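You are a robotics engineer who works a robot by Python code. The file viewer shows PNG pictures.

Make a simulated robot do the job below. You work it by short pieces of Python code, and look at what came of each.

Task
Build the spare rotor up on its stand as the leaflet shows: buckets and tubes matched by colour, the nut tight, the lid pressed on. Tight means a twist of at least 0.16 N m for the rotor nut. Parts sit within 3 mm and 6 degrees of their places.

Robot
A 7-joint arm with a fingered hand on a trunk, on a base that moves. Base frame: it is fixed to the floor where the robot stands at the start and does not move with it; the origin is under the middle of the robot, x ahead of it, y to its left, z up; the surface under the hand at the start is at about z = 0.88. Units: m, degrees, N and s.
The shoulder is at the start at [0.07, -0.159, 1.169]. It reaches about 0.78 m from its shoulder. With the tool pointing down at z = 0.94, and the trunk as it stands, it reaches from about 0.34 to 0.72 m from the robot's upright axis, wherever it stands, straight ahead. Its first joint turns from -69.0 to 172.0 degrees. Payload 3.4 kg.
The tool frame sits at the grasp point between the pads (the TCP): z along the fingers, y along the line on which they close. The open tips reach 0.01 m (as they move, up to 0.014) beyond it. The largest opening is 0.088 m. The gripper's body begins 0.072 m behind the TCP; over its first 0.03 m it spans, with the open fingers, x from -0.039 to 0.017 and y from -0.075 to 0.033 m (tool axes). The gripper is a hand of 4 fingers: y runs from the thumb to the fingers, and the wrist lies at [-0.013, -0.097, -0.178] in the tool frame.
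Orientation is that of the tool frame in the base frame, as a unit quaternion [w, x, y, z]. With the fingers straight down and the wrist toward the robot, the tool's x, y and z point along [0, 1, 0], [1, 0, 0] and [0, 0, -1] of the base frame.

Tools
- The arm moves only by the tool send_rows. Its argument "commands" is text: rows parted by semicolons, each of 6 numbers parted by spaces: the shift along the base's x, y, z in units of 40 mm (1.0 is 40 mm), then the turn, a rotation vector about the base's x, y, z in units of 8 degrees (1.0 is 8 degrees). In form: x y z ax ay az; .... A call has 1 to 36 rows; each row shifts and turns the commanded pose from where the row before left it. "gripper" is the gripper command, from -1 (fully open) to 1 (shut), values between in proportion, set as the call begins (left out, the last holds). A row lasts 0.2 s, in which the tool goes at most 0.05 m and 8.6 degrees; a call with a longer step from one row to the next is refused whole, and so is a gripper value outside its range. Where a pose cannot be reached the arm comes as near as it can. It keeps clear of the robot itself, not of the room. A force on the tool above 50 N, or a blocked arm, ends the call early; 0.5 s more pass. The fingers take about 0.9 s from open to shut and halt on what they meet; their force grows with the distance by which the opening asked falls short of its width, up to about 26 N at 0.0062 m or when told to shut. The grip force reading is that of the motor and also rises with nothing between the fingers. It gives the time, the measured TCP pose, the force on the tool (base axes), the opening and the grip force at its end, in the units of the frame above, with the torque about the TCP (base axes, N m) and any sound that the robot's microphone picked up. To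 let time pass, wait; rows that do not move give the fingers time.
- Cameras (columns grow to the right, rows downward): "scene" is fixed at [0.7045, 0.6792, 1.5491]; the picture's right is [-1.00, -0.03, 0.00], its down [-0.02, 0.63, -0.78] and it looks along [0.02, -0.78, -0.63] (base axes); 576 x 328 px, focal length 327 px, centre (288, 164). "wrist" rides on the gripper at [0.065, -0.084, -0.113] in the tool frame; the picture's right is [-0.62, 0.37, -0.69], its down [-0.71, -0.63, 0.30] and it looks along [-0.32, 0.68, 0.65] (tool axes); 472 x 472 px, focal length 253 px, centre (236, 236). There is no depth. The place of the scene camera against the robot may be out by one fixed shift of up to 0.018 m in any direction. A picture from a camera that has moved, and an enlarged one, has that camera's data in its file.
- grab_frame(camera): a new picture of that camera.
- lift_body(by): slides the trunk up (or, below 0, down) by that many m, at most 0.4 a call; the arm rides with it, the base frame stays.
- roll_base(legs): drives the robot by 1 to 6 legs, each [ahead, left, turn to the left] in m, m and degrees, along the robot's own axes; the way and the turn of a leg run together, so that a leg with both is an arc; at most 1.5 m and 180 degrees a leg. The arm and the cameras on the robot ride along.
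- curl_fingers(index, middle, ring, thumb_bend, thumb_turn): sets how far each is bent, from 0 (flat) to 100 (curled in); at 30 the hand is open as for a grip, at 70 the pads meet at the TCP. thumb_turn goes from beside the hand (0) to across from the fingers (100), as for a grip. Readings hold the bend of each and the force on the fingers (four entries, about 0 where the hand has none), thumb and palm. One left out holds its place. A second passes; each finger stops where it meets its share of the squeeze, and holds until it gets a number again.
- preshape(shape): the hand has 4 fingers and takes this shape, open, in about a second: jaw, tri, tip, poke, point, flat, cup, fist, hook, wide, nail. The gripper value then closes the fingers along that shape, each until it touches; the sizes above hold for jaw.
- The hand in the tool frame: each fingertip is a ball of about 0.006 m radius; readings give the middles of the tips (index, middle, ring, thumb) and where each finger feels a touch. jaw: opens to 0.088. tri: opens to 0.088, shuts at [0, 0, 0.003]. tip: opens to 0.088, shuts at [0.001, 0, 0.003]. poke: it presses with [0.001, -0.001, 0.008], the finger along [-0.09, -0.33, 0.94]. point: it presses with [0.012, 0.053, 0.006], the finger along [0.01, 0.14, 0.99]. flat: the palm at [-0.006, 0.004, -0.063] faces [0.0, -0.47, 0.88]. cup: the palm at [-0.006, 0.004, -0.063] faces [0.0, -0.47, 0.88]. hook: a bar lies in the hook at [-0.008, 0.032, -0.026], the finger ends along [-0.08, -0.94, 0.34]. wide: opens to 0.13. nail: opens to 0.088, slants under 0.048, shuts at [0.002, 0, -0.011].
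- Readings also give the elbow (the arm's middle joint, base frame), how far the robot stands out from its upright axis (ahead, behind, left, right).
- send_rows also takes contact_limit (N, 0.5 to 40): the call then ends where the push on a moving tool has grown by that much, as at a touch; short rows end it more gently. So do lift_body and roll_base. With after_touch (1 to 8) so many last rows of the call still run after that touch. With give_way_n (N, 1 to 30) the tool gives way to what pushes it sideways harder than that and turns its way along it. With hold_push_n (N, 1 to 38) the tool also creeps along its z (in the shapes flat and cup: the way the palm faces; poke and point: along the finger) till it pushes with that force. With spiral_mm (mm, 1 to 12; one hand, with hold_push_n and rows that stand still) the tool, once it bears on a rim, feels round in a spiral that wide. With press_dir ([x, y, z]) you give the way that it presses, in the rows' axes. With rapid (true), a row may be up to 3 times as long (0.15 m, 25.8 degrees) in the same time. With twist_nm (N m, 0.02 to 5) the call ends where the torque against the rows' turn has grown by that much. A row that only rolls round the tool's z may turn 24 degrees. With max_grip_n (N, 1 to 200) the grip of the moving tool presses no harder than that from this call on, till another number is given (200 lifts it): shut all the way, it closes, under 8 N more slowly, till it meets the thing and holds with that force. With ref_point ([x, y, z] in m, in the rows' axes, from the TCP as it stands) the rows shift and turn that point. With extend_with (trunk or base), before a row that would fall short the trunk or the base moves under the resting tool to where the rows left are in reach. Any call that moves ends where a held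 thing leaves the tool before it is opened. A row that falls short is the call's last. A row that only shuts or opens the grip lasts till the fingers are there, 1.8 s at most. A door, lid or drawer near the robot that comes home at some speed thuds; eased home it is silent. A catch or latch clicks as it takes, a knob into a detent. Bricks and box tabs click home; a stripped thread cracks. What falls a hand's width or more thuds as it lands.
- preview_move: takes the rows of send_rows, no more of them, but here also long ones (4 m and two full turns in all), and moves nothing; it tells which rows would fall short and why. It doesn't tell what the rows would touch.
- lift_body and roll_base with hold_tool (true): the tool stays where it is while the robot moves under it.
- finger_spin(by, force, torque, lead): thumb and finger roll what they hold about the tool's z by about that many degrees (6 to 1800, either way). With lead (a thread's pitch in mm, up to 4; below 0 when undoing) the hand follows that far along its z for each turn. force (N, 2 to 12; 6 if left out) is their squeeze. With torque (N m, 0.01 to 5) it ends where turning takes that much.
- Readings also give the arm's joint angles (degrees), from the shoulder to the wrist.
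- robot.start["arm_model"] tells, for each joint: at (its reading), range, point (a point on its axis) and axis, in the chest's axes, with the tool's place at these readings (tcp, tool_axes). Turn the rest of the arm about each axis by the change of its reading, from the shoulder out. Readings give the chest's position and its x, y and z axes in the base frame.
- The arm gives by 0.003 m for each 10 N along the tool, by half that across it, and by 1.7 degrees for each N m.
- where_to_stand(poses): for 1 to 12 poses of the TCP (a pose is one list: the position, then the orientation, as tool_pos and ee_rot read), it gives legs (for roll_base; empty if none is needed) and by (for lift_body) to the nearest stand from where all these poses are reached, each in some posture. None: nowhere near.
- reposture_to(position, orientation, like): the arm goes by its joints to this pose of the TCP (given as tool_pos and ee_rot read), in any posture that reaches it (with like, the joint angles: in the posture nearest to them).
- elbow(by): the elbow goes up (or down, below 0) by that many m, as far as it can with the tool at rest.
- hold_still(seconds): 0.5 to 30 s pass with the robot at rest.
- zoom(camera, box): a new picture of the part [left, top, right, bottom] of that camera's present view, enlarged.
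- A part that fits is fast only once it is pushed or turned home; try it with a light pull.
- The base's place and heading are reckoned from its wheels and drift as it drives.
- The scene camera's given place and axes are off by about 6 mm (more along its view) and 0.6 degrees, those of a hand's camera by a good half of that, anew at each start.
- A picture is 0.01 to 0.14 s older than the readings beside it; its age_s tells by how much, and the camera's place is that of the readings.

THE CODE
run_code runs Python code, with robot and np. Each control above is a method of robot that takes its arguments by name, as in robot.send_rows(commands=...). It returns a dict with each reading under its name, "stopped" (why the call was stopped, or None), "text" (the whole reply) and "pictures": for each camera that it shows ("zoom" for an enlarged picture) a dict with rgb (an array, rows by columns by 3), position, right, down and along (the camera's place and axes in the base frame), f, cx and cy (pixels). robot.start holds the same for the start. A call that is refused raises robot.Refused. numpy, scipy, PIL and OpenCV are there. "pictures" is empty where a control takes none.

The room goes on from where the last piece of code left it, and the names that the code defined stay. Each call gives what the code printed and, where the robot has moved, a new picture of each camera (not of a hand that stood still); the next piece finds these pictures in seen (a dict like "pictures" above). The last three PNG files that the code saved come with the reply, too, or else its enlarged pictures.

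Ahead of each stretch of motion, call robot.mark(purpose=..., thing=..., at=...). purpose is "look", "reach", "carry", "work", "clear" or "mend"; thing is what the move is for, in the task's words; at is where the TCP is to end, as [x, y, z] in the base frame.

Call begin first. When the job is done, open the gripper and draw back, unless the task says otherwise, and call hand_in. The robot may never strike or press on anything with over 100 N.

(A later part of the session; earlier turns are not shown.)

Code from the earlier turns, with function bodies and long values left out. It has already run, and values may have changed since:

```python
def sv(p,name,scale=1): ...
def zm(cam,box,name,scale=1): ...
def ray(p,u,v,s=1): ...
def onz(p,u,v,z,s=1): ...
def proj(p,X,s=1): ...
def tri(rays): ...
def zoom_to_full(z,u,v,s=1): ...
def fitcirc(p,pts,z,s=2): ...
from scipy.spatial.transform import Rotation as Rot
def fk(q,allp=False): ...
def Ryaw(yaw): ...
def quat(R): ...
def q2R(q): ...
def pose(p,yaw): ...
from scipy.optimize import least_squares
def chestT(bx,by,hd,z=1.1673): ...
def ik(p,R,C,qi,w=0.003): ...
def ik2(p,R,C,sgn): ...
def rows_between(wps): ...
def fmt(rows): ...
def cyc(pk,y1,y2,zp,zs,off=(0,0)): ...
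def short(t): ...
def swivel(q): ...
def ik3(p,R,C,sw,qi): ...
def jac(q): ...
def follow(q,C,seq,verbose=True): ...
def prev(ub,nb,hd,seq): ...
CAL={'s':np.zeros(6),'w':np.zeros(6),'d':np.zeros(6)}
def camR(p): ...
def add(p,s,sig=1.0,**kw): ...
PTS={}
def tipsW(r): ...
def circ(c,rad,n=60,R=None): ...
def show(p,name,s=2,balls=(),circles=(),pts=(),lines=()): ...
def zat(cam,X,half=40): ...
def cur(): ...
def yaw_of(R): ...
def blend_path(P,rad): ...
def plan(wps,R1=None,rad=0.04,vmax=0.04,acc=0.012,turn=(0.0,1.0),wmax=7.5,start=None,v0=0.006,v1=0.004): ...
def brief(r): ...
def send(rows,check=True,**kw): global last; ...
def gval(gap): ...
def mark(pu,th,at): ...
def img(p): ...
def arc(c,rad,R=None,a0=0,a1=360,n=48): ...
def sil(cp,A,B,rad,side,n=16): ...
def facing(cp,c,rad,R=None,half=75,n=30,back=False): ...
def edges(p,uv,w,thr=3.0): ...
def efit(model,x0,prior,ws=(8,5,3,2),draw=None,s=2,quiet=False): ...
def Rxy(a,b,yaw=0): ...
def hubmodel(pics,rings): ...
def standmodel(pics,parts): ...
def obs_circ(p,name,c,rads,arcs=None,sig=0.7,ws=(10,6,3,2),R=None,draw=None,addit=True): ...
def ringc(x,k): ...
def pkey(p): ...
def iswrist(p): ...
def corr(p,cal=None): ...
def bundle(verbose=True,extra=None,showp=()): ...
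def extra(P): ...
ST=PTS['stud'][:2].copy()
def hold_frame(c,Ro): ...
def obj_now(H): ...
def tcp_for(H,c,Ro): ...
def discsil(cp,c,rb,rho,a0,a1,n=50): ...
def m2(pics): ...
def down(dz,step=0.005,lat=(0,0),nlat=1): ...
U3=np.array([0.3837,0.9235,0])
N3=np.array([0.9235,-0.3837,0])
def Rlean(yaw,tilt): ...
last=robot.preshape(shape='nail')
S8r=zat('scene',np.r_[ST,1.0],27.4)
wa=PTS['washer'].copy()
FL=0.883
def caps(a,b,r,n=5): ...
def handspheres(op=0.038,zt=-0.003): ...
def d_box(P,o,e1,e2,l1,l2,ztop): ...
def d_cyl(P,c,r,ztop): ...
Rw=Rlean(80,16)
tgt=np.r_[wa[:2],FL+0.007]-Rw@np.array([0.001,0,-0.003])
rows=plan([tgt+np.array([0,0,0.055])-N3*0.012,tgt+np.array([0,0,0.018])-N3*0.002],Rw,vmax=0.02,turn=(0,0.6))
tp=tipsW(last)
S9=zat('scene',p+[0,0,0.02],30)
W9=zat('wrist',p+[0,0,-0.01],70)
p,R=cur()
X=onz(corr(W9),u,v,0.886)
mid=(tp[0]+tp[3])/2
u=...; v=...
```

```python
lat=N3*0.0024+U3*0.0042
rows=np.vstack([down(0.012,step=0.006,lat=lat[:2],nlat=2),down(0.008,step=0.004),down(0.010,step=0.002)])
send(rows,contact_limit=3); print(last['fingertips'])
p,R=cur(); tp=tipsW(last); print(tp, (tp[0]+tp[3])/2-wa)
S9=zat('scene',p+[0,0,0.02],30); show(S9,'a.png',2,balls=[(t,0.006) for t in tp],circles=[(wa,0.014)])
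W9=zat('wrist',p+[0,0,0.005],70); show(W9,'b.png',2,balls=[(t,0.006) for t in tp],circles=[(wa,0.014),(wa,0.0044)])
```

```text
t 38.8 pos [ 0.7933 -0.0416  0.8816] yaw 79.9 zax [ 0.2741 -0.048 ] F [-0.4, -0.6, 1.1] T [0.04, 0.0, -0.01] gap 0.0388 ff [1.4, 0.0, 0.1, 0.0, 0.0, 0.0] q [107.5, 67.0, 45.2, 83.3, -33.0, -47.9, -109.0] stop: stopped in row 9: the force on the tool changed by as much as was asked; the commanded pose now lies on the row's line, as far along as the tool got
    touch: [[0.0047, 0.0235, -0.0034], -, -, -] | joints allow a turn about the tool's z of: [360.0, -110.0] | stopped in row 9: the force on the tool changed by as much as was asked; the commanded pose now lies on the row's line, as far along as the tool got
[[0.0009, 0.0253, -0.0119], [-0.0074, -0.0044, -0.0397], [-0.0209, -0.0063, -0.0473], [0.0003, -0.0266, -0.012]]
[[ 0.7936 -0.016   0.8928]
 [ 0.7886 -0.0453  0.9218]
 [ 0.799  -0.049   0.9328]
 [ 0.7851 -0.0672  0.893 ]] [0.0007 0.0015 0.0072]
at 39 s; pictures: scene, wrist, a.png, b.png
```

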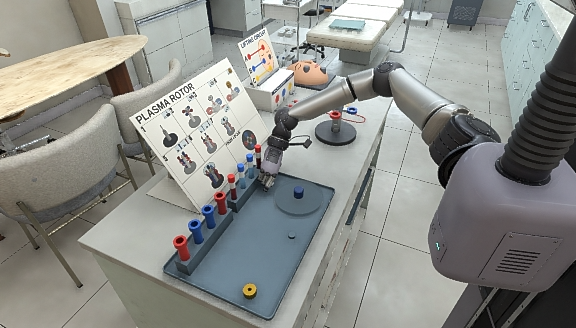

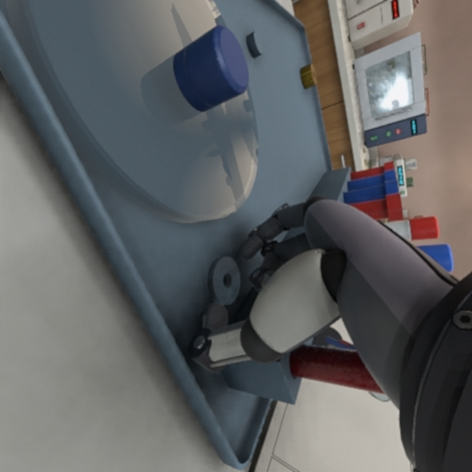

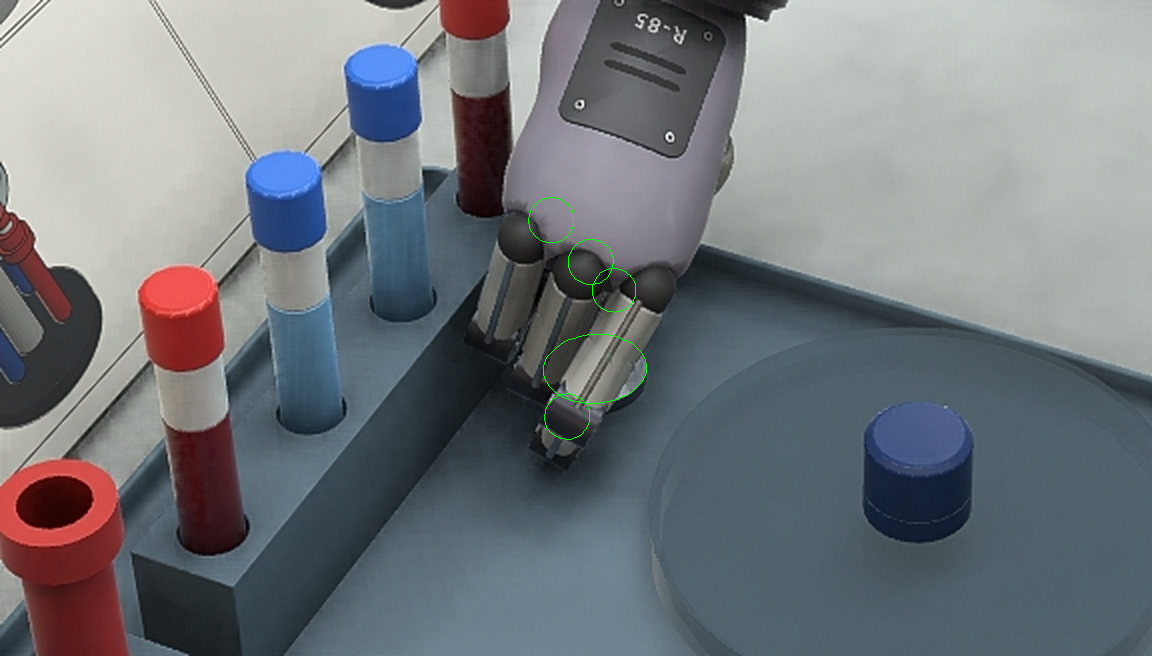

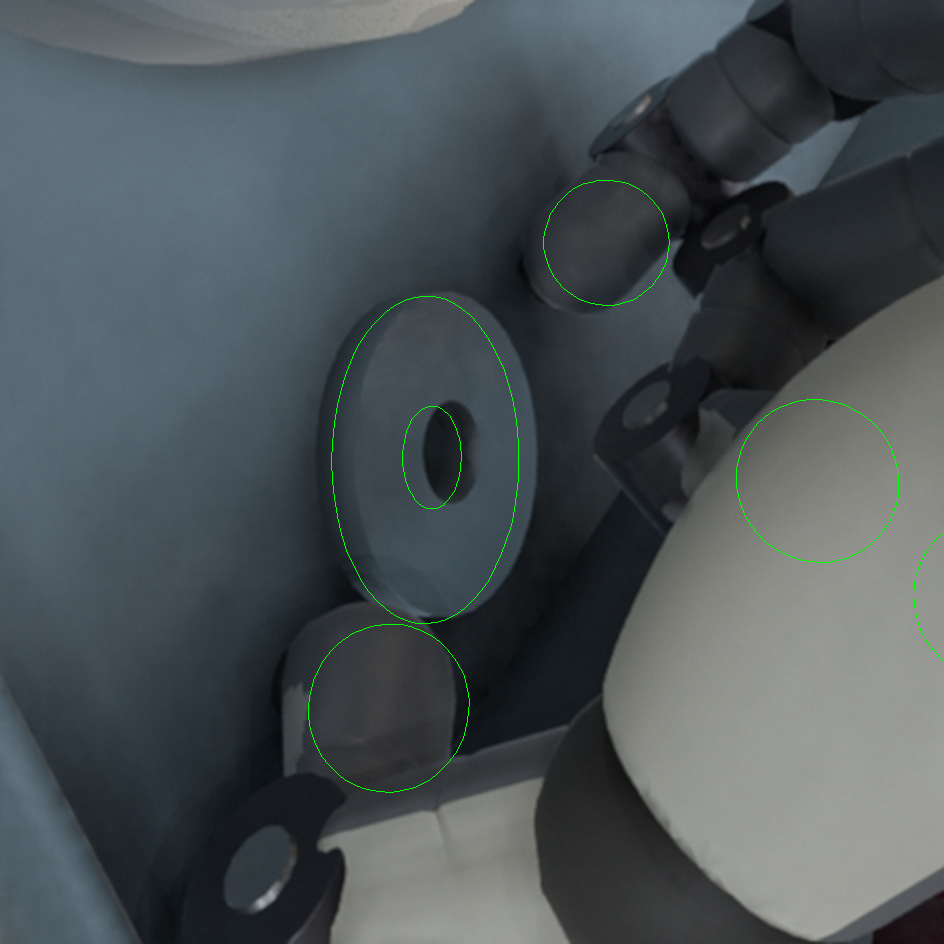

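```python
send(np.zeros((2,6)),hold_push_n=3,press_dir=[0,0,-1],check=False)
send(np.zeros((7,6)),gripper=1.0,max_grip_n=5,hold_push_n=3,press_dir=[0,0,-1],check=False); print(last['fingertips'],last['grip_force'])
p,R=cur(); tp=tipsW(last)
W9=zat('wrist',p+[0,0,0.005],70); show(W9,'b.png',2,balls=[(t,0.006) for t in tp],circles=[(wa,0.014),(wa,0.0044)])
```

```text
t 39.6 pos [ 0.7934 -0.0413  0.8812] yaw 79.9 zax [ 0.2741 -0.048 ] F [-0.5, 0.8, 3.2] T [0.06, -0.05, 0.0] gap 0.0389 ff [2.8, 0.0, 0.0, 0.1, 0.0, 0.0] q [107.3, 66.9, 45.3, 83.1, -32.8, -47.9, -109.2] stop: None
    mean force: [-0.49, -0.7, 2.4] | touch: [[0.0035, 0.0224, -0.0039], -, -, -] | joints allow a turn about the tool's z of: [360.0, -110.0]
t 41.6 pos [ 0.7938 -0.0416  0.882 ] yaw 79.9 zax [ 0.276  -0.0482] F [0.8, -0.8, 4.5] T [0.02, 0.02, -0.03] gap 0.0209 ff [7.2, 0.1, 0.1, 0.0, 6.5, 0.0] q [107.6, 66.9, 45.2, 83.2, -33.0, -47.9, -109.1] stop: None
    mean force: [0.13, 0.39, 3.4] | touch: [[0.0009, 0.0133, -0.0059], -, -, [0.0018, -0.014, -0.0074]] | joints allow a turn about the tool's z of: [360.0, -110.0]
[[0.0024, 0.016, -0.0107], [-0.0071, -0.0031, -0.0459], [-0.0204, -0.006, -0.0523], [0.0019, -0.0173, -0.0115]] 5.3
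at 42 s; pictures: scene, wrist, b.png
```

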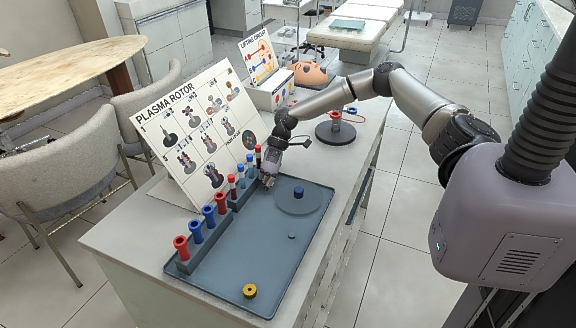

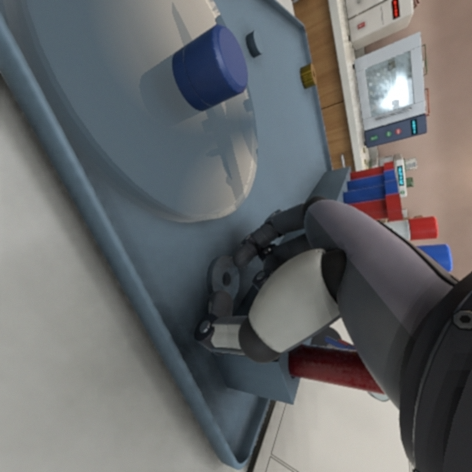

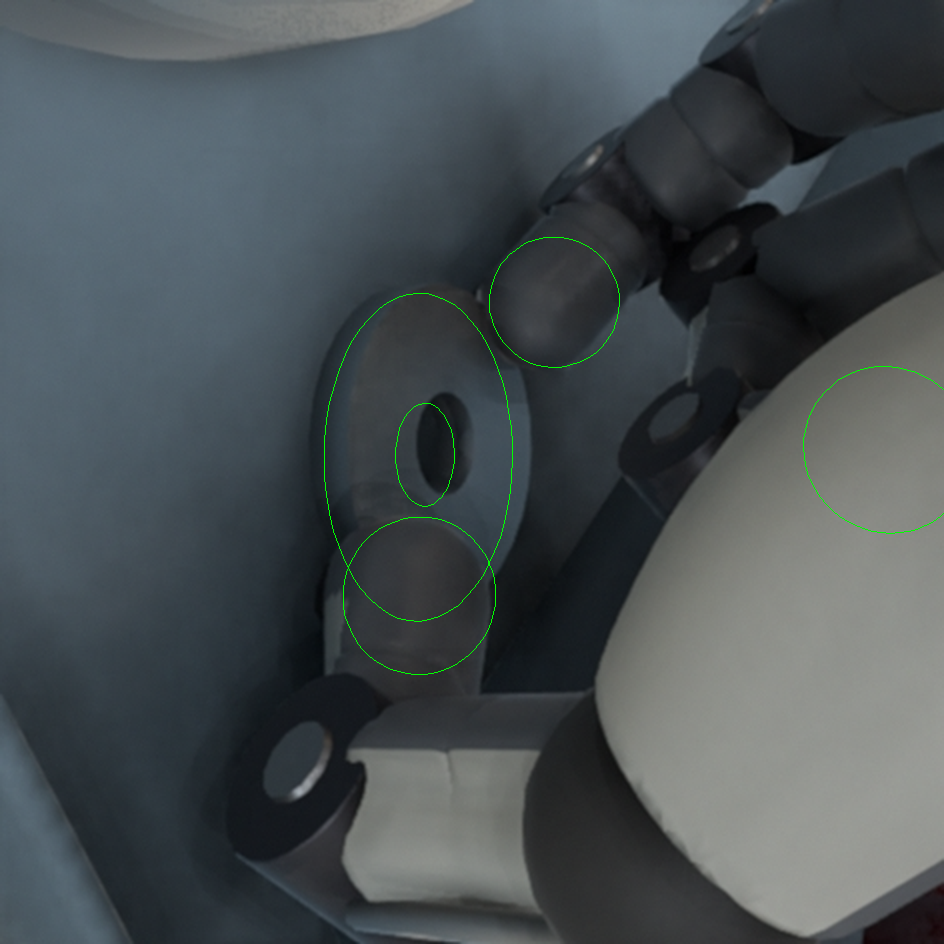

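```python
mark('carry','washer',[*ST,1.03])
rows=np.vstack([down(-0.004,step=0.004),down(-0.032,step=0.008,lat=-N3[:2]*0.004,nlat=4)])
send(rows); print(last['fingertips'])
p,R=cur(); tp=tipsW(last)
W10=zat('wrist',p+[0,0,0.005],60); S10=zat('scene',p+[0,0,0.01],27.4); sv(S10,'a.png',2)
def washmodel(pics,th=0.004,ro=0.014,ri=0.0044):
    cps=[corr(q) for q in pics]
    def m(x):
        c=x[:3]; R=Rxy(x[3],x[4]); out=[]
        for q,cp in zip(pics,cps):
            out+=[(q,cp,arc(c,ro,R)),(q,cp,arc(c,ri,R,n=24)),(q,cp,facing(cp,c-R[:,2]*x[5],ro,R,half=65,n=18))]
        return out
    return m
c0=p+R@np.array([0.001,0,-0.0065])
xw=efit(washmodel([W10]),np.r_[c0,0,0,0.004],[.003]*3+[.1,.1,.001],ws=(14,10,6,3,2),draw=[(W10,'b.png')]); print(R.T@(xw[:3]-p),np.degrees(xw[3:5]))
```

```text
t 43.0 pos [ 0.7893 -0.0401  0.9168] yaw 80.0 zax [ 0.2761 -0.0479] F [-0.7, -0.3, 0.3] T [0.01, 0.02, 0.02] gap 0.0204 ff [2.8, 0.0, 0.1, 0.0, 2.7, 0.1] q [115.0, 69.4, 43.5, 87.0, -37.1, -50.9, -103.3] stop: None
    touch: [[0.0005, 0.0101, -0.0065], -, -, [0.0009, -0.0147, -0.0048]] | joints allow a turn about the tool's z of: [40.0, -110.0]
[[0.0019, 0.0151, -0.0102], [-0.007, -0.0017, -0.0451], [-0.0203, -0.005, -0.0519], [0.0024, -0.0184, -0.0116]]
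efit n 46 inl 35 med 0.23 x [ 0.7962 -0.0331  0.9128 -0.0505  0.0212  0.0071] sd [0.0005 0.0004 0.0004 0.0047 0.0062 0.0001]
[-0.0043  0.0081  0.0054] [-2.8932  1.2167]
at 43 s; pictures: scene, wrist, a.png, b.png
```

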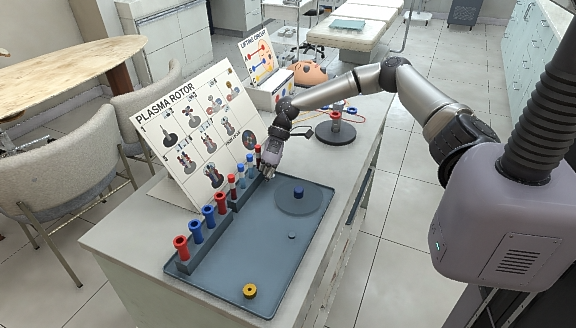

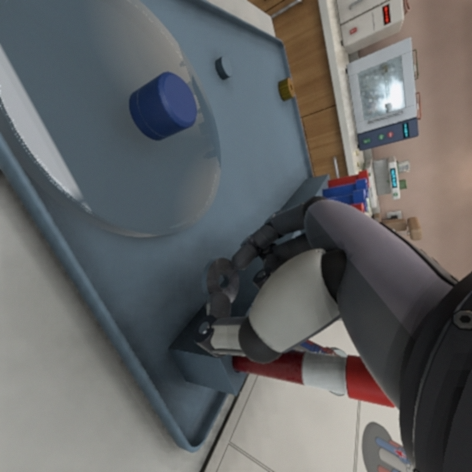

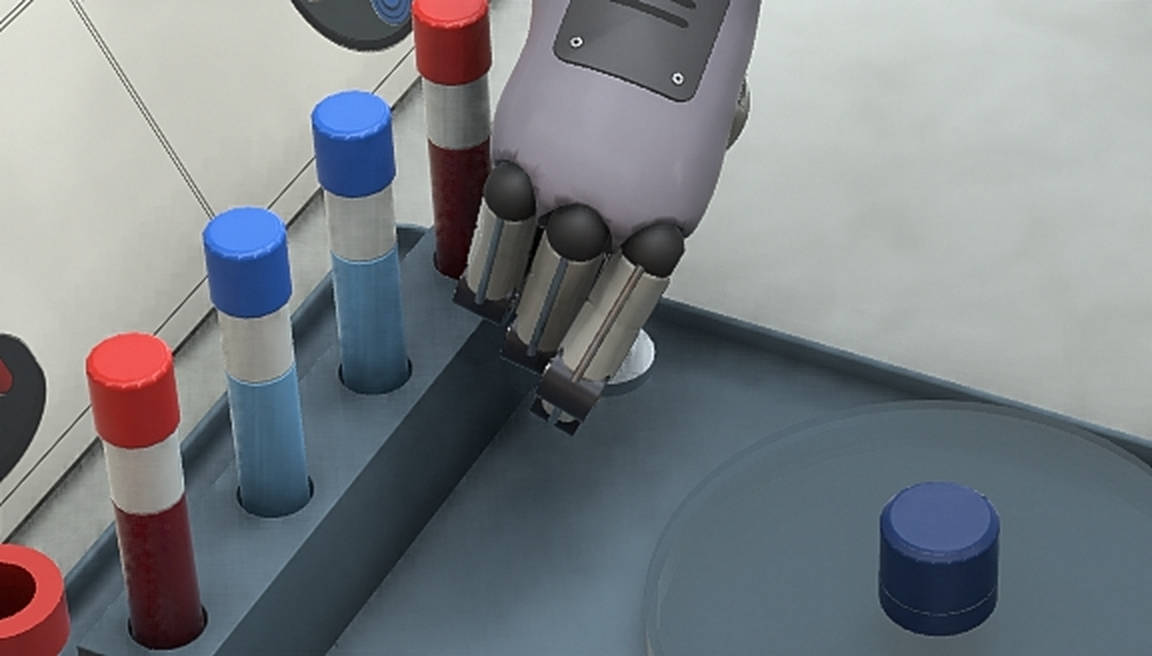

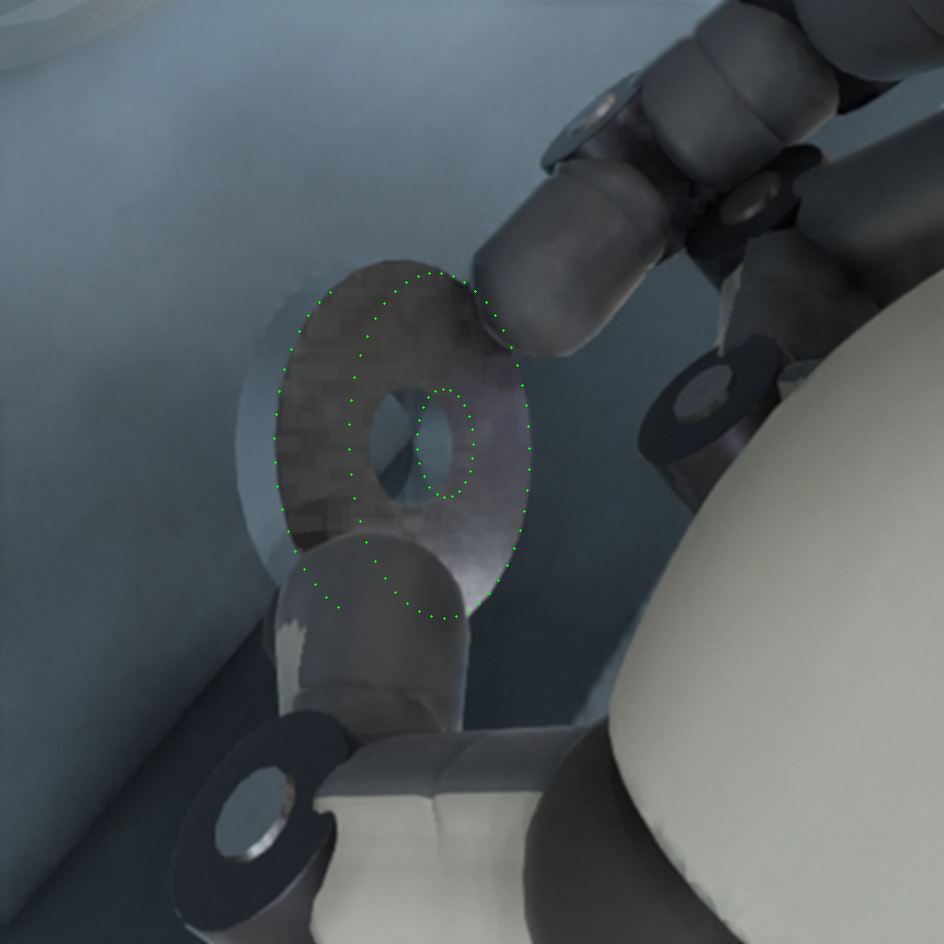

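```python
def cfit(items,x0,prior):
    # items: (pic, radius, dz, pts)
    x0=np.array(x0,float)
    def f(x):
        R=Rxy(x[3],x[4]); out=[]
        for q,rad,dz,pts in items:
            cp=corr(q); c=x[:3]+R[:,2]*dz
            uv=proj(cp,arc(c,rad,R,n=720),2)
            for u,v in pts:
                d=uv-[u+.5,v+.5]; j=np.argmin((d**2).sum(1)); t=uv[min(j+1,719)]-uv[max(j-1,0)]; t/=np.linalg.norm(t); out.append((d[j,0]*t[1]-d[j,1]*t[0])/2)
        return np.r_[out,(x-x0)/prior]
    s=least_squares(f,x0,x_scale=prior); print('cfit rms',np.sqrt(np.mean(s.fun[:-5]**2))*2,s.x); return s.x
xw=cfit([(W10,0.014,0,[(275,440),(295,340),(400,260),(465,282),(531,440),(505,570),(295,545)]),(W10,0.0044,0,[(370,445),(411,385),(454,443),(412,505)])],np.r_[c0,0,0],np.array([.003]*3+[.3,.3]))
xw=efit(washmodel([W10]),np.r_[xw,0.004],[.001]*3+[.05,.05,.001],ws=(4,3,2),draw=[(W10,'b.png')]); Rwa=Rxy(xw[3],xw[4]); print(R.T@(xw[:3]-p),np.degrees(xw[3:5]),R.T@Rwa[:,2])
show(S10,'a.png',2,circles=[(xw[:3],0.014,Rwa)])
```

```text
cfit rms 1.095734102874436 [ 0.7845 -0.0407  0.9194  0.045  -0.1345]
efit n 73 inl 69 med 0.23 x [ 0.7846 -0.0407  0.9193  0.0409 -0.1309  0.0041] sd [0.0002 0.0002 0.0002 0.0034 0.0035 0.0001]
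[ 0.0036 -0.0014 -0.0036] [ 2.3455 -7.5026] [-0.161  -0.0622 -0.985 ]
at 43 s; pictures: b.png, a.png
```

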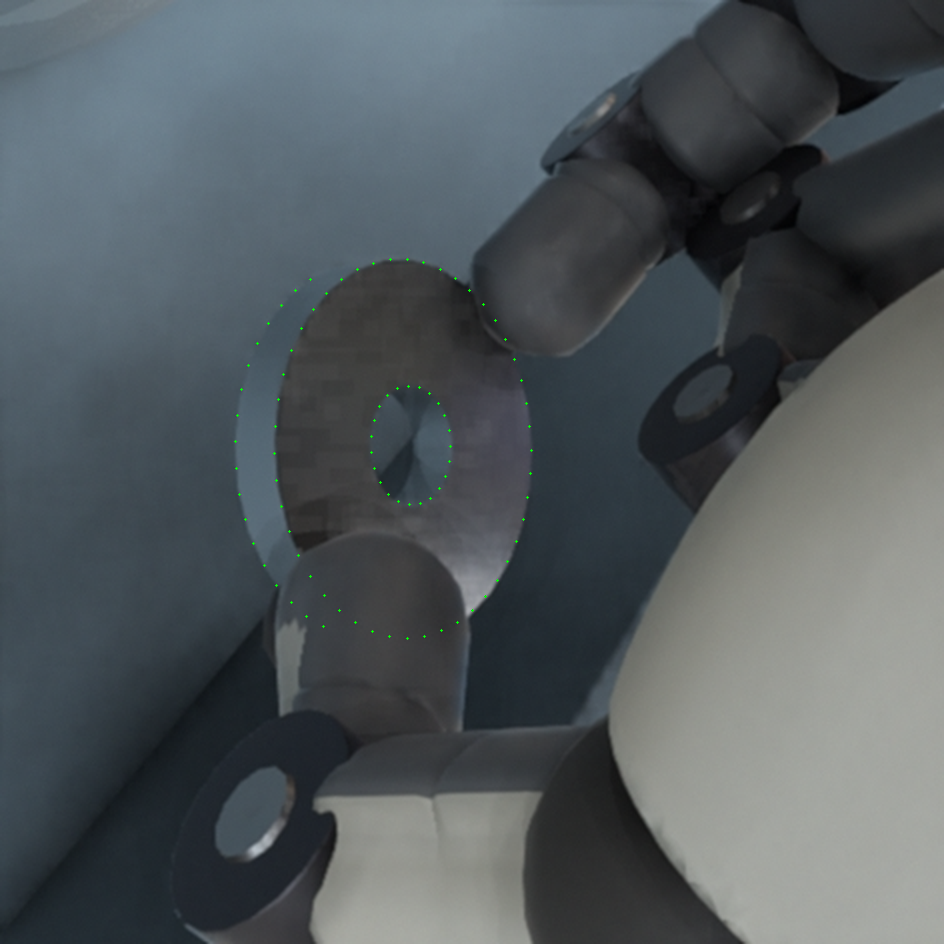

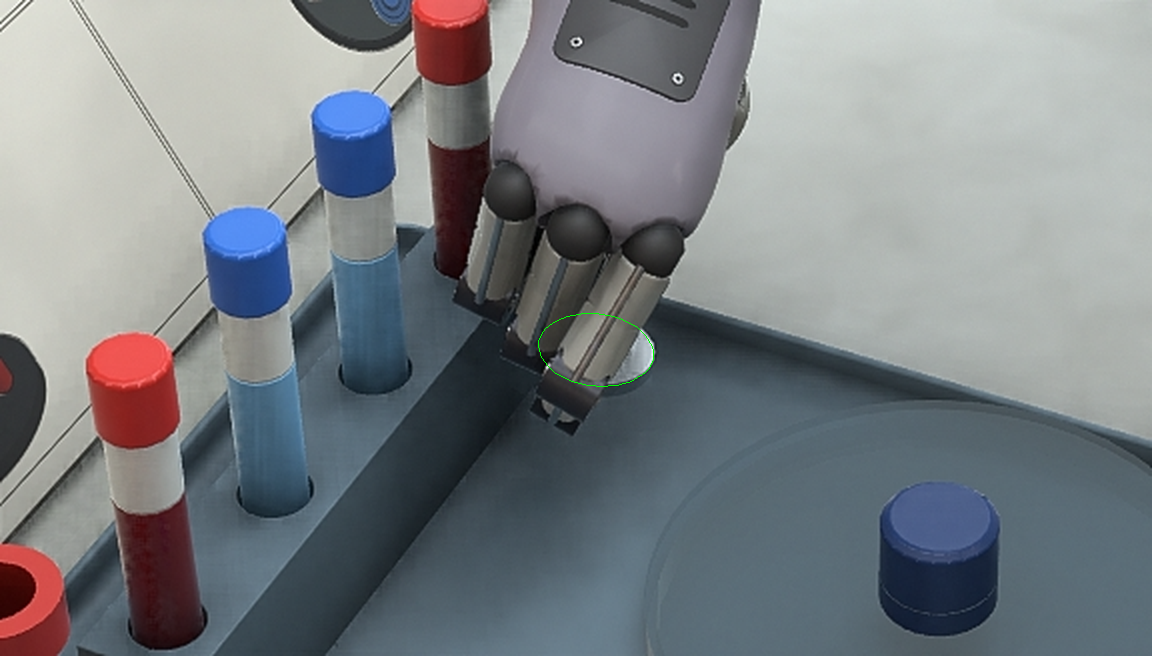

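```python
Hw=hold_frame(xw[:3],Rwa)
def level_R(H,yaw):
    # tool orientation with the held thing's axis upright and the tool's y toward yaw
    a=H[1][:,2]; R0=Ryaw(yaw); w=R0@a; ax=np.cross(w,[0,0,1.]); s=np.linalg.norm(ax)
    return (Rot.from_rotvec(ax/s*np.arctan2(s,w[2])).as_matrix() if s>1e-9 else np.eye(3))@R0
Rt=level_R(Hw,5); pt=np.r_[ST,1.062]-Rt@Hw[0]; print(pt,Rt[:,2])
p,R=cur()
rows=plan([p+[0,0,0.04]-N3*0.02,[0.68,-0.16,1.05],pt+[0.01,0.03,0.016],pt],Rt,rad=[0.04,0.08,0.02],turn=(1.07,0.95),vmax=0.028,acc=0.005,v0=0.004,v1=0.003,wmax=6); print(len(rows))
send(rows); print(last['fingertips'])
p,R=cur(); c,Ro=obj_now(Hw); print(c)
W11=zat('wrist',p+[0,0,-0.012],60); S11=zat('scene',np.r_[ST,1.04],27.4)
show(W11,'a.png',2,circles=[(c,0.014,Ro),(c,0.0044,Ro),(np.r_[ST,1.048],0.003),(np.r_[ST,1.010],0.019)]); show(S11,'b.png',2,circles=[(c,0.014,Ro),(c,0.0044,Ro)])
```

```text
[ 0.5719 -0.3255  1.0589] [-0.0479 -0.1658 -0.985 ]
22
t 47.9 pos [ 0.5716 -0.3262  1.0582] yaw 5.0 zax [-0.0502 -0.1646] F [-0.2, -0.5, -0.4] T [-0.03, -0.03, -0.01] gap 0.0213 ff [2.9, 0.1, 0.1, 0.1, 2.8, 0.0] q [139.7, 109.0, 75.9, 78.5, -95.5, -89.2, -45.5] stop: None
    touch: [[-0.002, 0.0121, -0.0054], -, -, [0.0014, -0.0137, -0.0067]] | joints allow a turn about the tool's z of: [130.0, -60.0]
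[[0.0022, 0.0154, -0.0111], [-0.007, -0.0017, -0.0451], [-0.0203, -0.005, -0.0519], [0.0004, -0.0178, -0.0125]]
[ 0.5701 -0.3222  1.0613]
at 48 s; pictures: scene, wrist, a.png, b.png
```

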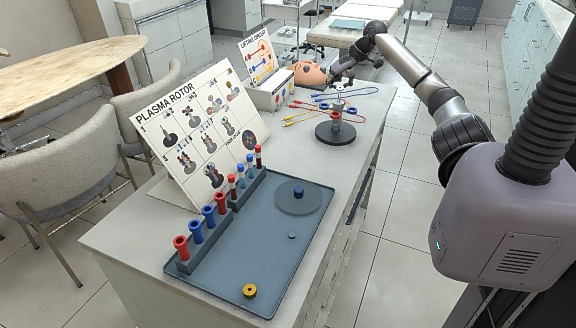

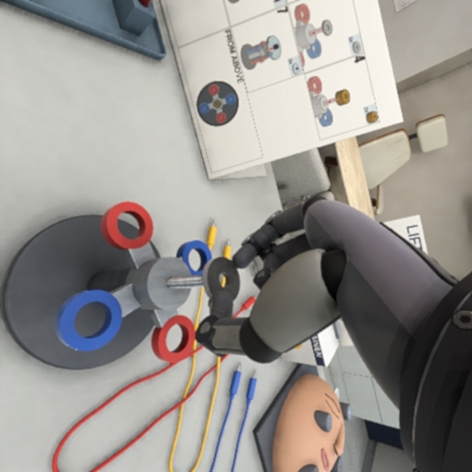

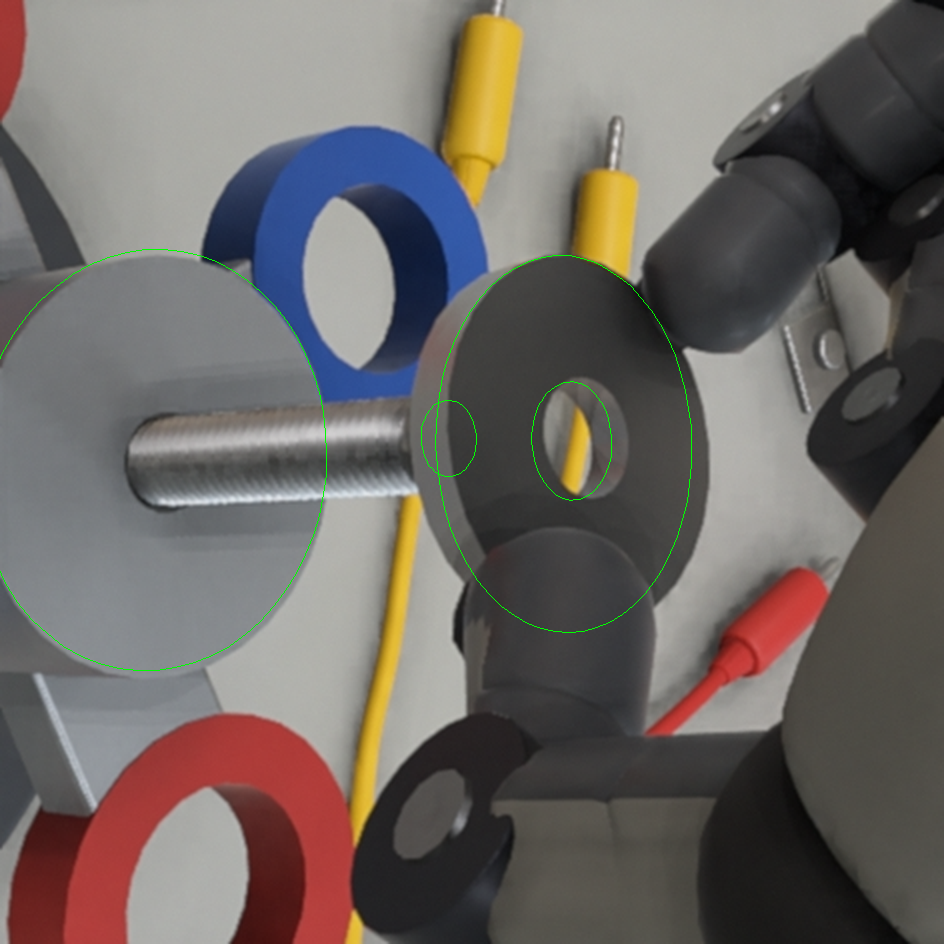

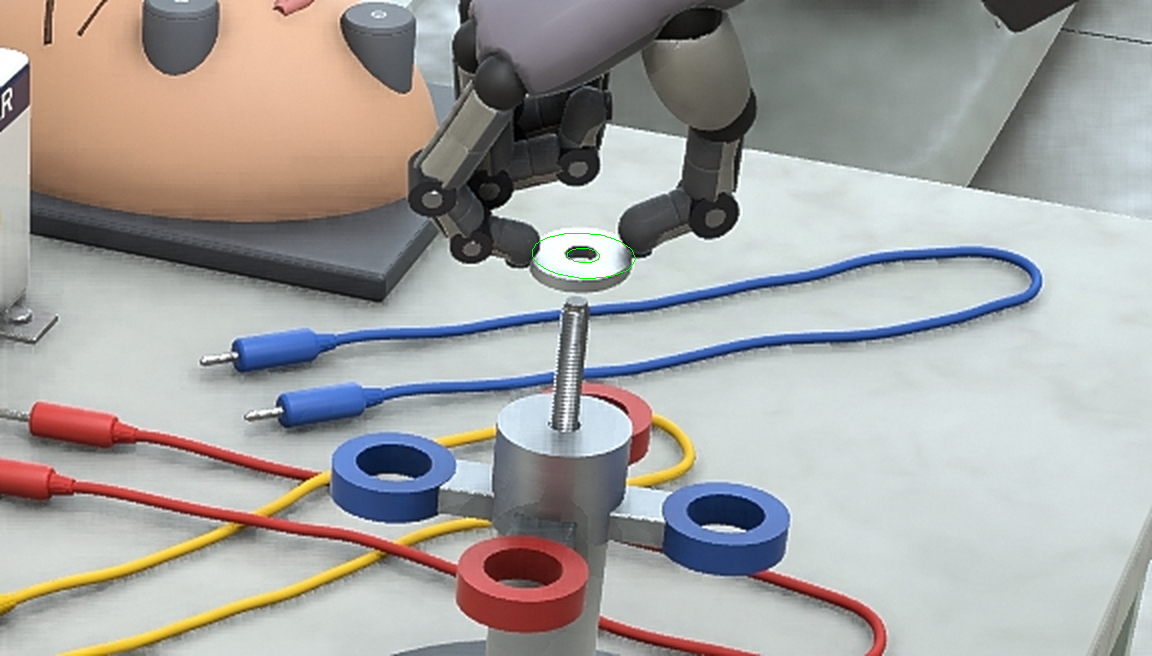

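```python
W11h=zm('wrist',[45,190,235,380],'c.png',2)
HUBX=np.r_[ST,1.0101,0,0,np.radians(73.45)]
def cpose(p,d):
    k=pkey(p); cal=dict(CAL); cal['p']={k:d}; return corr(p,cal)
def hubcurves(q,cp,x,rings,top=True,inner=True):
    c=x[:3]; R=Rxy(x[3],x[4],x[5]); out=[]
    if top: out+=[(q,cp,arc(c,0.0191,R))]
    for k in rings:
        cc=c+R@np.array([0.0481*np.cos(k*np.pi/2),0.0481*np.sin(k*np.pi/2),-0.0201])
        out+=[(q,cp,arc(cc,0.018,R))]
        if inner: out+=[(q,cp,arc(cc,0.0109,R))]
    return out
# hub from the scene alone (x,y,z with y tied by prior), then wrist pose from the hub
xs_=efit(lambda x:hubcurves(S11,corr(S11),x,(0,1,3))+hubcurves(S8r,corr(S8r),x,(0,1)),HUBX,[.001,.00002,.002,.0001,.0001,.02],ws=(6,3,2)); print(np.degrees(xs_[5]))
HUBX=xs_.copy(); HUBX[1]=ST[1]
def fixpose(q,rings=(0,1,2,3),top=True,draw=None,ws=(12,8,4,2),inner=True,more=None):
    def m(d):
        cp=cpose(q,d); return hubcurves(q,cp,HUBX,rings,top,inner)+(more(q,cp) if more else [])
    d=efit(m,np.zeros(6),[.001]*3+[.002]*3,ws=ws,draw=[(q,draw)] if draw else None); CAL['p'][pkey(q)]=d; return d
fixpose(W11h,draw='c.png')
def studm(x):
    return [(q,corr(q),sil(corr(q),[x[0],x[1],1.014],[x[0],x[1],1.044],x[2],sd,20)) for q in (W11,S11,S8r) for sd in (1,-1)]
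xst=efit(studm,[*HUBX[:2],0.004],[.0005,.0005,.0001],ws=(3,2,1.5))
xw=cfit([(W11,0.014,0,[(448,440),(470,325),(570,254),(640,287),(709,440),(685,560),(470,535)]),(W11,0.0044,0,[(543,435),(585,377),(628,437),(587,497)])],np.r_[c,0,0],np.array([.003]*3+[.3,.3]))
xw=efit(washmodel([W11,S11]),np.r_[xw,0.004],[.001]*3+[.05,.05,.0001],ws=(4,3,2),draw=[(W11,'a.png'),(S11,'b.png')]); print(xw[:2]-xst[:2],np.degrees(xw[3:5]))
```

```text
efit n 574 inl 554 med 0.24 x [ 0.5705 -0.3215  1.0102  0.0001  0.      1.2859] sd [0.     0.     0.     0.0003 0.0001 0.0008]
73.67880583769181
efit n 417 inl 392 med 0.25 x [-0.0007 -0.0002 -0.0007  0.0017 -0.0068  0.0031] sd [0.0002 0.0001 0.0001 0.0008 0.0009 0.0004]
efit n 120 inl 111 med 0.25 x [ 0.5705 -0.3216  0.0039] sd [0.     0.0001 0.    ]
cfit rms 1.2133476626338944 [ 0.5713 -0.3225  1.0614 -0.0546  0.011 ]
efit n 165 inl 145 med 0.23 x [ 0.5708 -0.3221  1.062  -0.0798  0.0489  0.004 ] sd [0.     0.     0.0001 0.0023 0.0027 0.    ]
[ 0.0003 -0.0005] [-4.574   2.7998]
at 48 s; pictures: c.png, a.png, b.png
```

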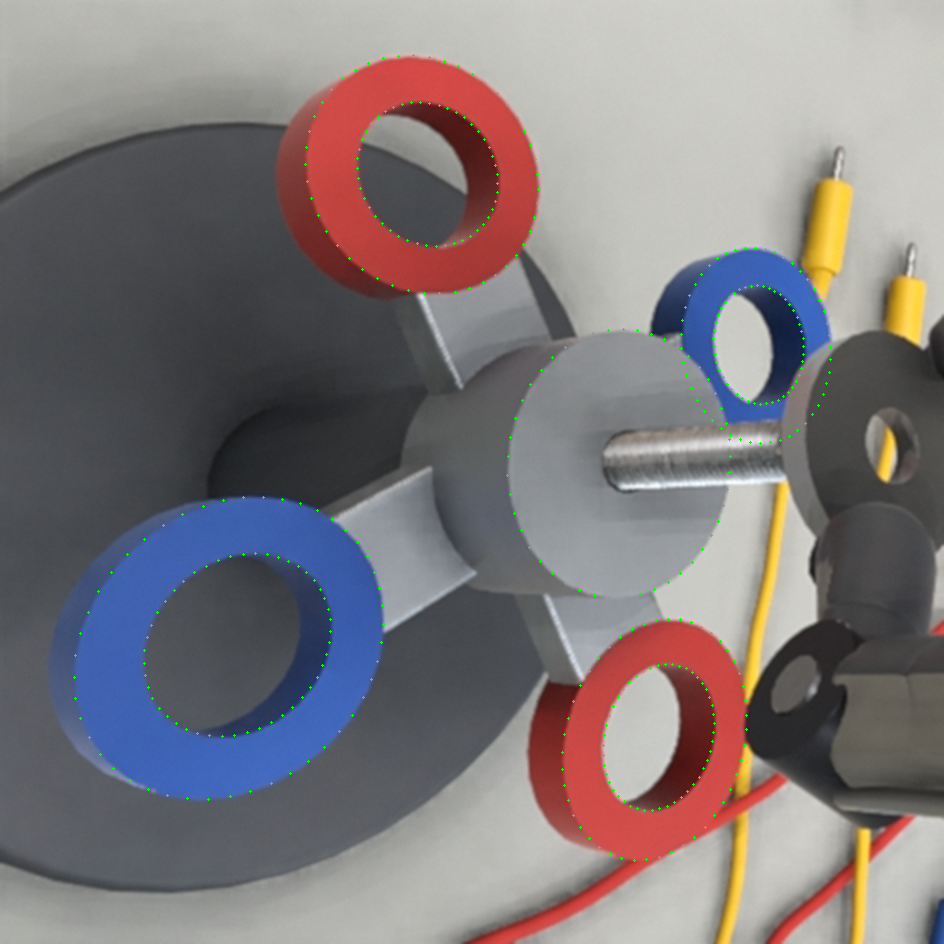

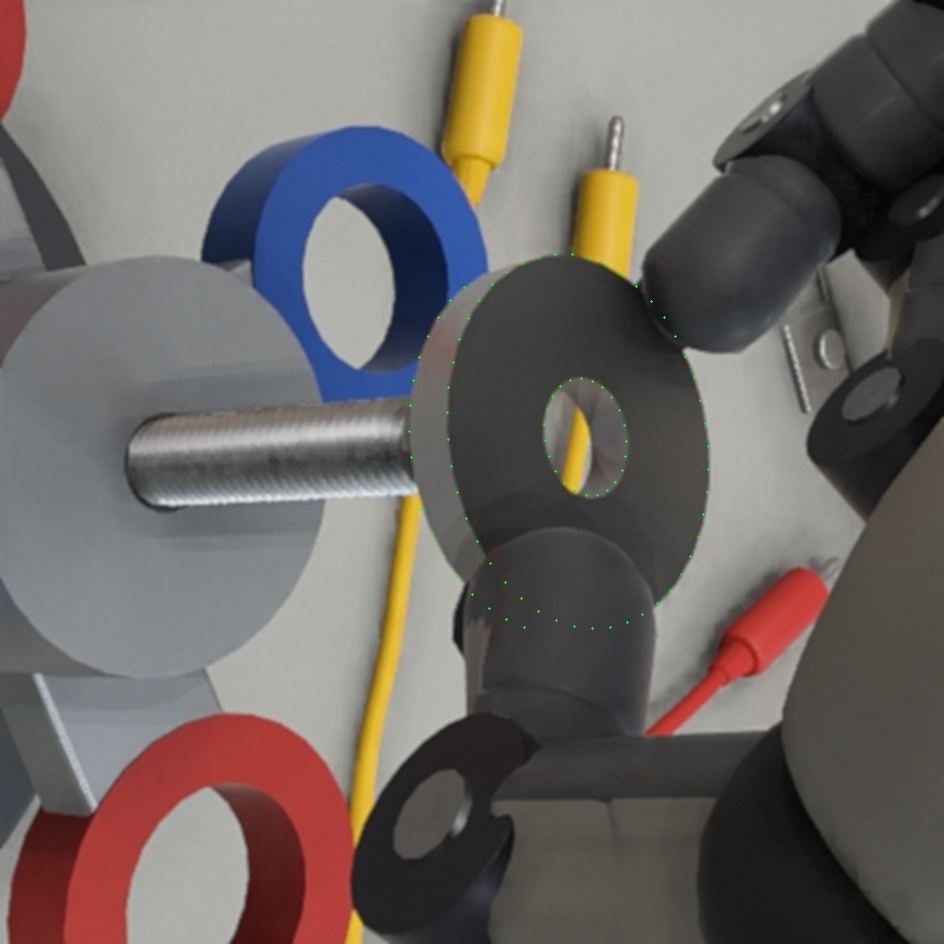

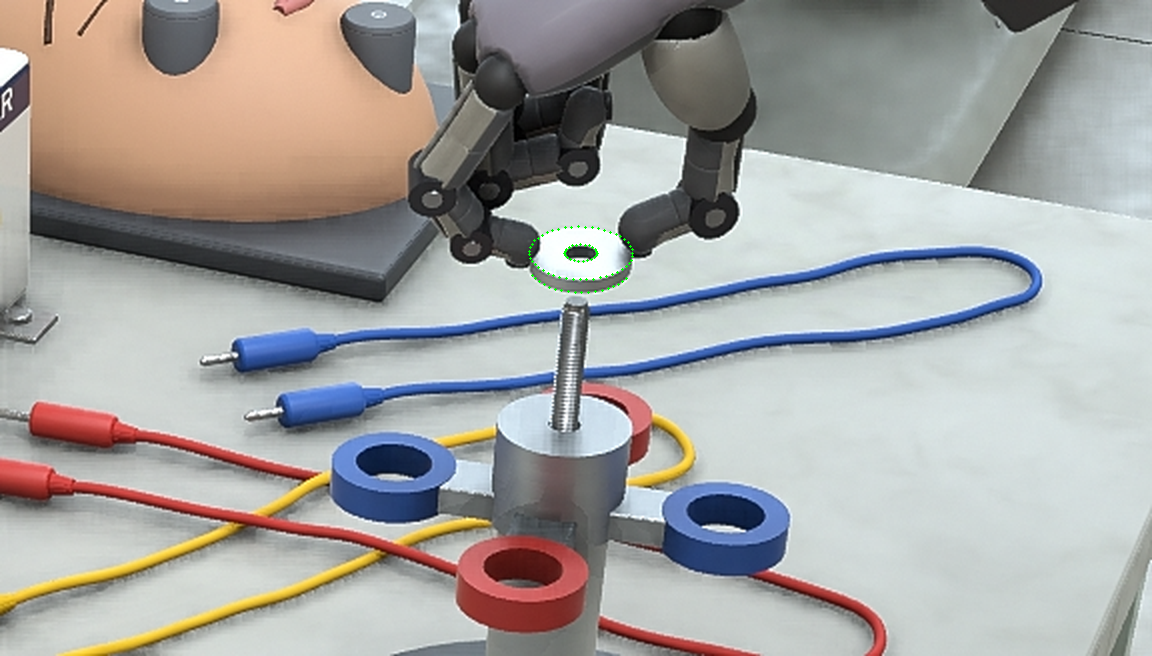

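```python
ST=xst[:2].copy()
def move_obj(c,Ro,c1,n=None,step=0.004,level=True,yaw=0.0):
    # rows that take a held thing from c (axis Ro[:,2]) to c1, upright; relative, so reading offsets cancel
    p,R=cur(); w=Ro[:,2]; ax=np.cross(w,[0,0,1.]); s=np.linalg.norm(ax)
    rv=(ax/s*np.arctan2(s,w[2]) if (level and s>1e-9) else np.zeros(3))+np.array([0,0,np.radians(yaw)])
    d=np.array(c1)+Rot.from_rotvec(rv).apply(p-c)-p
    n=n or max(1,int(np.ceil(max(np.linalg.norm(d)/step,np.degrees(np.linalg.norm(rv))/3))))
    return np.tile(np.r_[d/0.04,np.degrees(rv)/8]/n,(n,1))
Rwa=Rxy(xw[3],xw[4])
send(move_obj(xw[:3],Rwa,[*ST,1.0548],n=3))
def look_washer(cg):
    global W11,S11,W11h
    p,R=cur()
    W11=zat('wrist',p+[0,0,-0.012],60); S11=zat('scene',np.r_[ST,1.04],27.4); W11h=zat('wrist',np.r_[ST,0.995],100)
    fixpose(W11h)
    x=efit(washmodel([W11,S11]),np.r_[cg,0,0,0.004],[.002]*3+[.05,.05,.0001],ws=(10,6,4,3,2),draw=[(W11,'a.png'),(S11,'b.png')]); print('off',x[:2]-ST,x[2],np.degrees(x[3:5]))
    return x
xw=look_washer(np.r_[ST,1.0548])
```

```text
t 48.8 pos [ 0.5719 -0.3252  1.0518] yaw 5.0 zax [-0.0018 -0.0877] F [-0.5, -0.4, 0.7] T [0.0, 0.0, 0.05] gap 0.0213 ff [2.8, 0.1, 0.0, 0.0, 2.8, 0.0] q [140.7, 109.4, 74.7, 75.2, -91.3, -88.8, -46.5] stop: None
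    touch: [[-0.0007, 0.0123, -0.0057], -, -, [0.0012, -0.0138, -0.0059]] | joints allow a turn about the tool's z of: [130.0, -60.0]
efit n 383 inl 361 med 0.24 x [-0.0002 -0.0006 -0.0001 -0.001  -0.0067  0.0039] sd [0.0002 0.0001 0.0001 0.0008 0.001  0.0004]
efit n 166 inl 139 med 0.24 x [ 0.5704 -0.3217  1.0548 -0.0069  0.0008  0.004 ] sd [0.     0.     0.0001 0.0023 0.0026 0.    ]
off [-0.0002 -0.0001] 1.054836891290395 [-0.3938  0.0473]
at 49 s; pictures: scene, wrist, a.png, b.png
```

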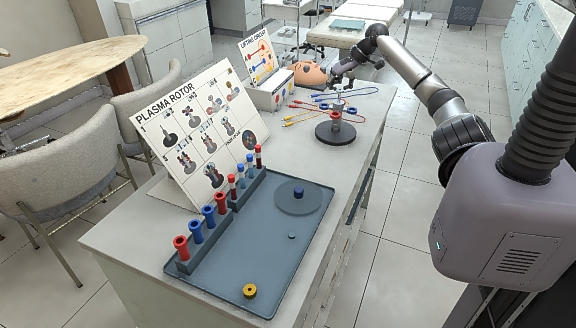

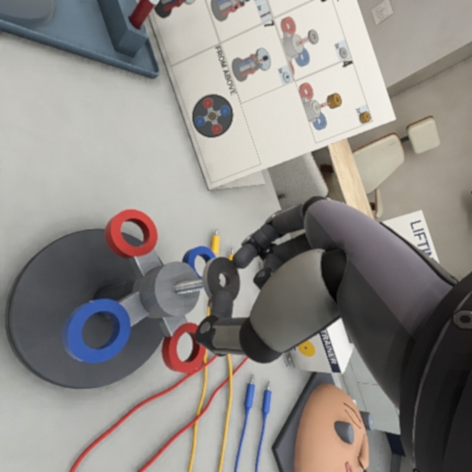

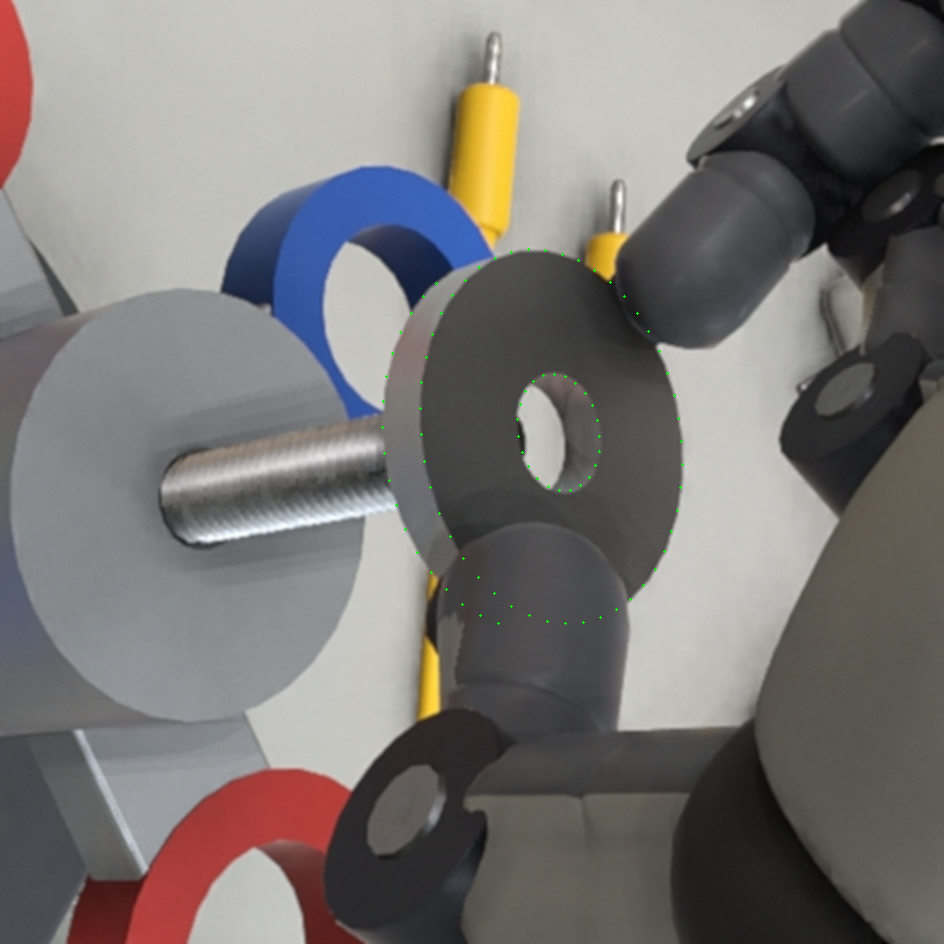

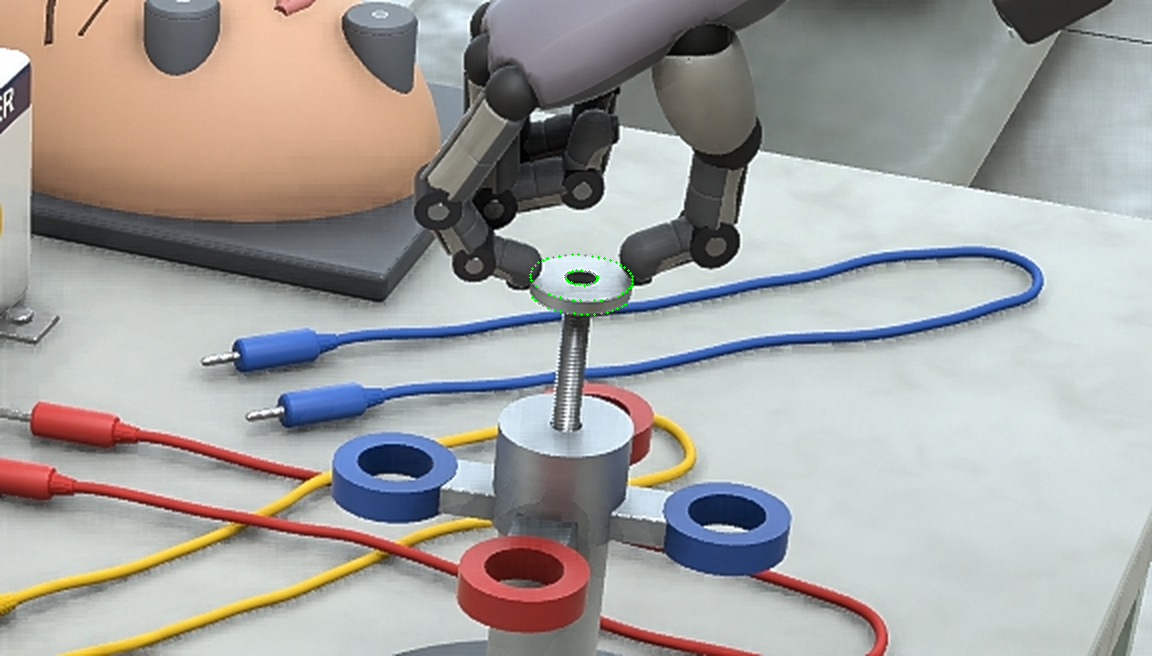

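```python
rows=np.vstack([down(0.009,step=0.003,lat=(0.0001,0.0001)),down(0.0305,step=0.005)])
send(rows,contact_limit=2.5); print(last['fingertips'])
p,R=cur()
W12=zat('wrist',p+[0,0,0.0],70); sv(W12,'a.png',2); S12=zat('scene',np.r_[ST,1.03],27.4); sv(S12,'b.png',2)
```

```text
t 51.2 pos [ 0.5711 -0.326   1.0197] yaw 5.0 zax [-0.0019 -0.0849] F [1.1, -0.7, 0.3] T [0.03, 0.01, -0.01] gap 0.0213 ff [2.8, 1.0, 0.0, 0.0, 2.5, 0.0] q [139.5, 111.9, 71.8, 76.3, -90.5, -84.8, -47.9] stop: stopped in row 10: the force on the tool changed by as much as was asked; the commanded pose now lies on the row's line, as far along as the tool got
    touch: [[-0.0006, 0.012, -0.0056], [-0.0027, 0.0006, -0.0288], -, [-0.0011, -0.014, -0.0058]] | joints allow a turn about the tool's z of: [210.0, -60.0] | stopped in row 10: the force on the tool changed by as much as was asked; the commanded pose now lies on the row's line, as far along as the tool got
[[0.0022, 0.0154, -0.0111], [-0.007, -0.0017, -0.0451], [-0.0203, -0.005, -0.0519], [0.0004, -0.0178, -0.0125]]
at 51 s; pictures: scene, wrist, a.png, b.png
```

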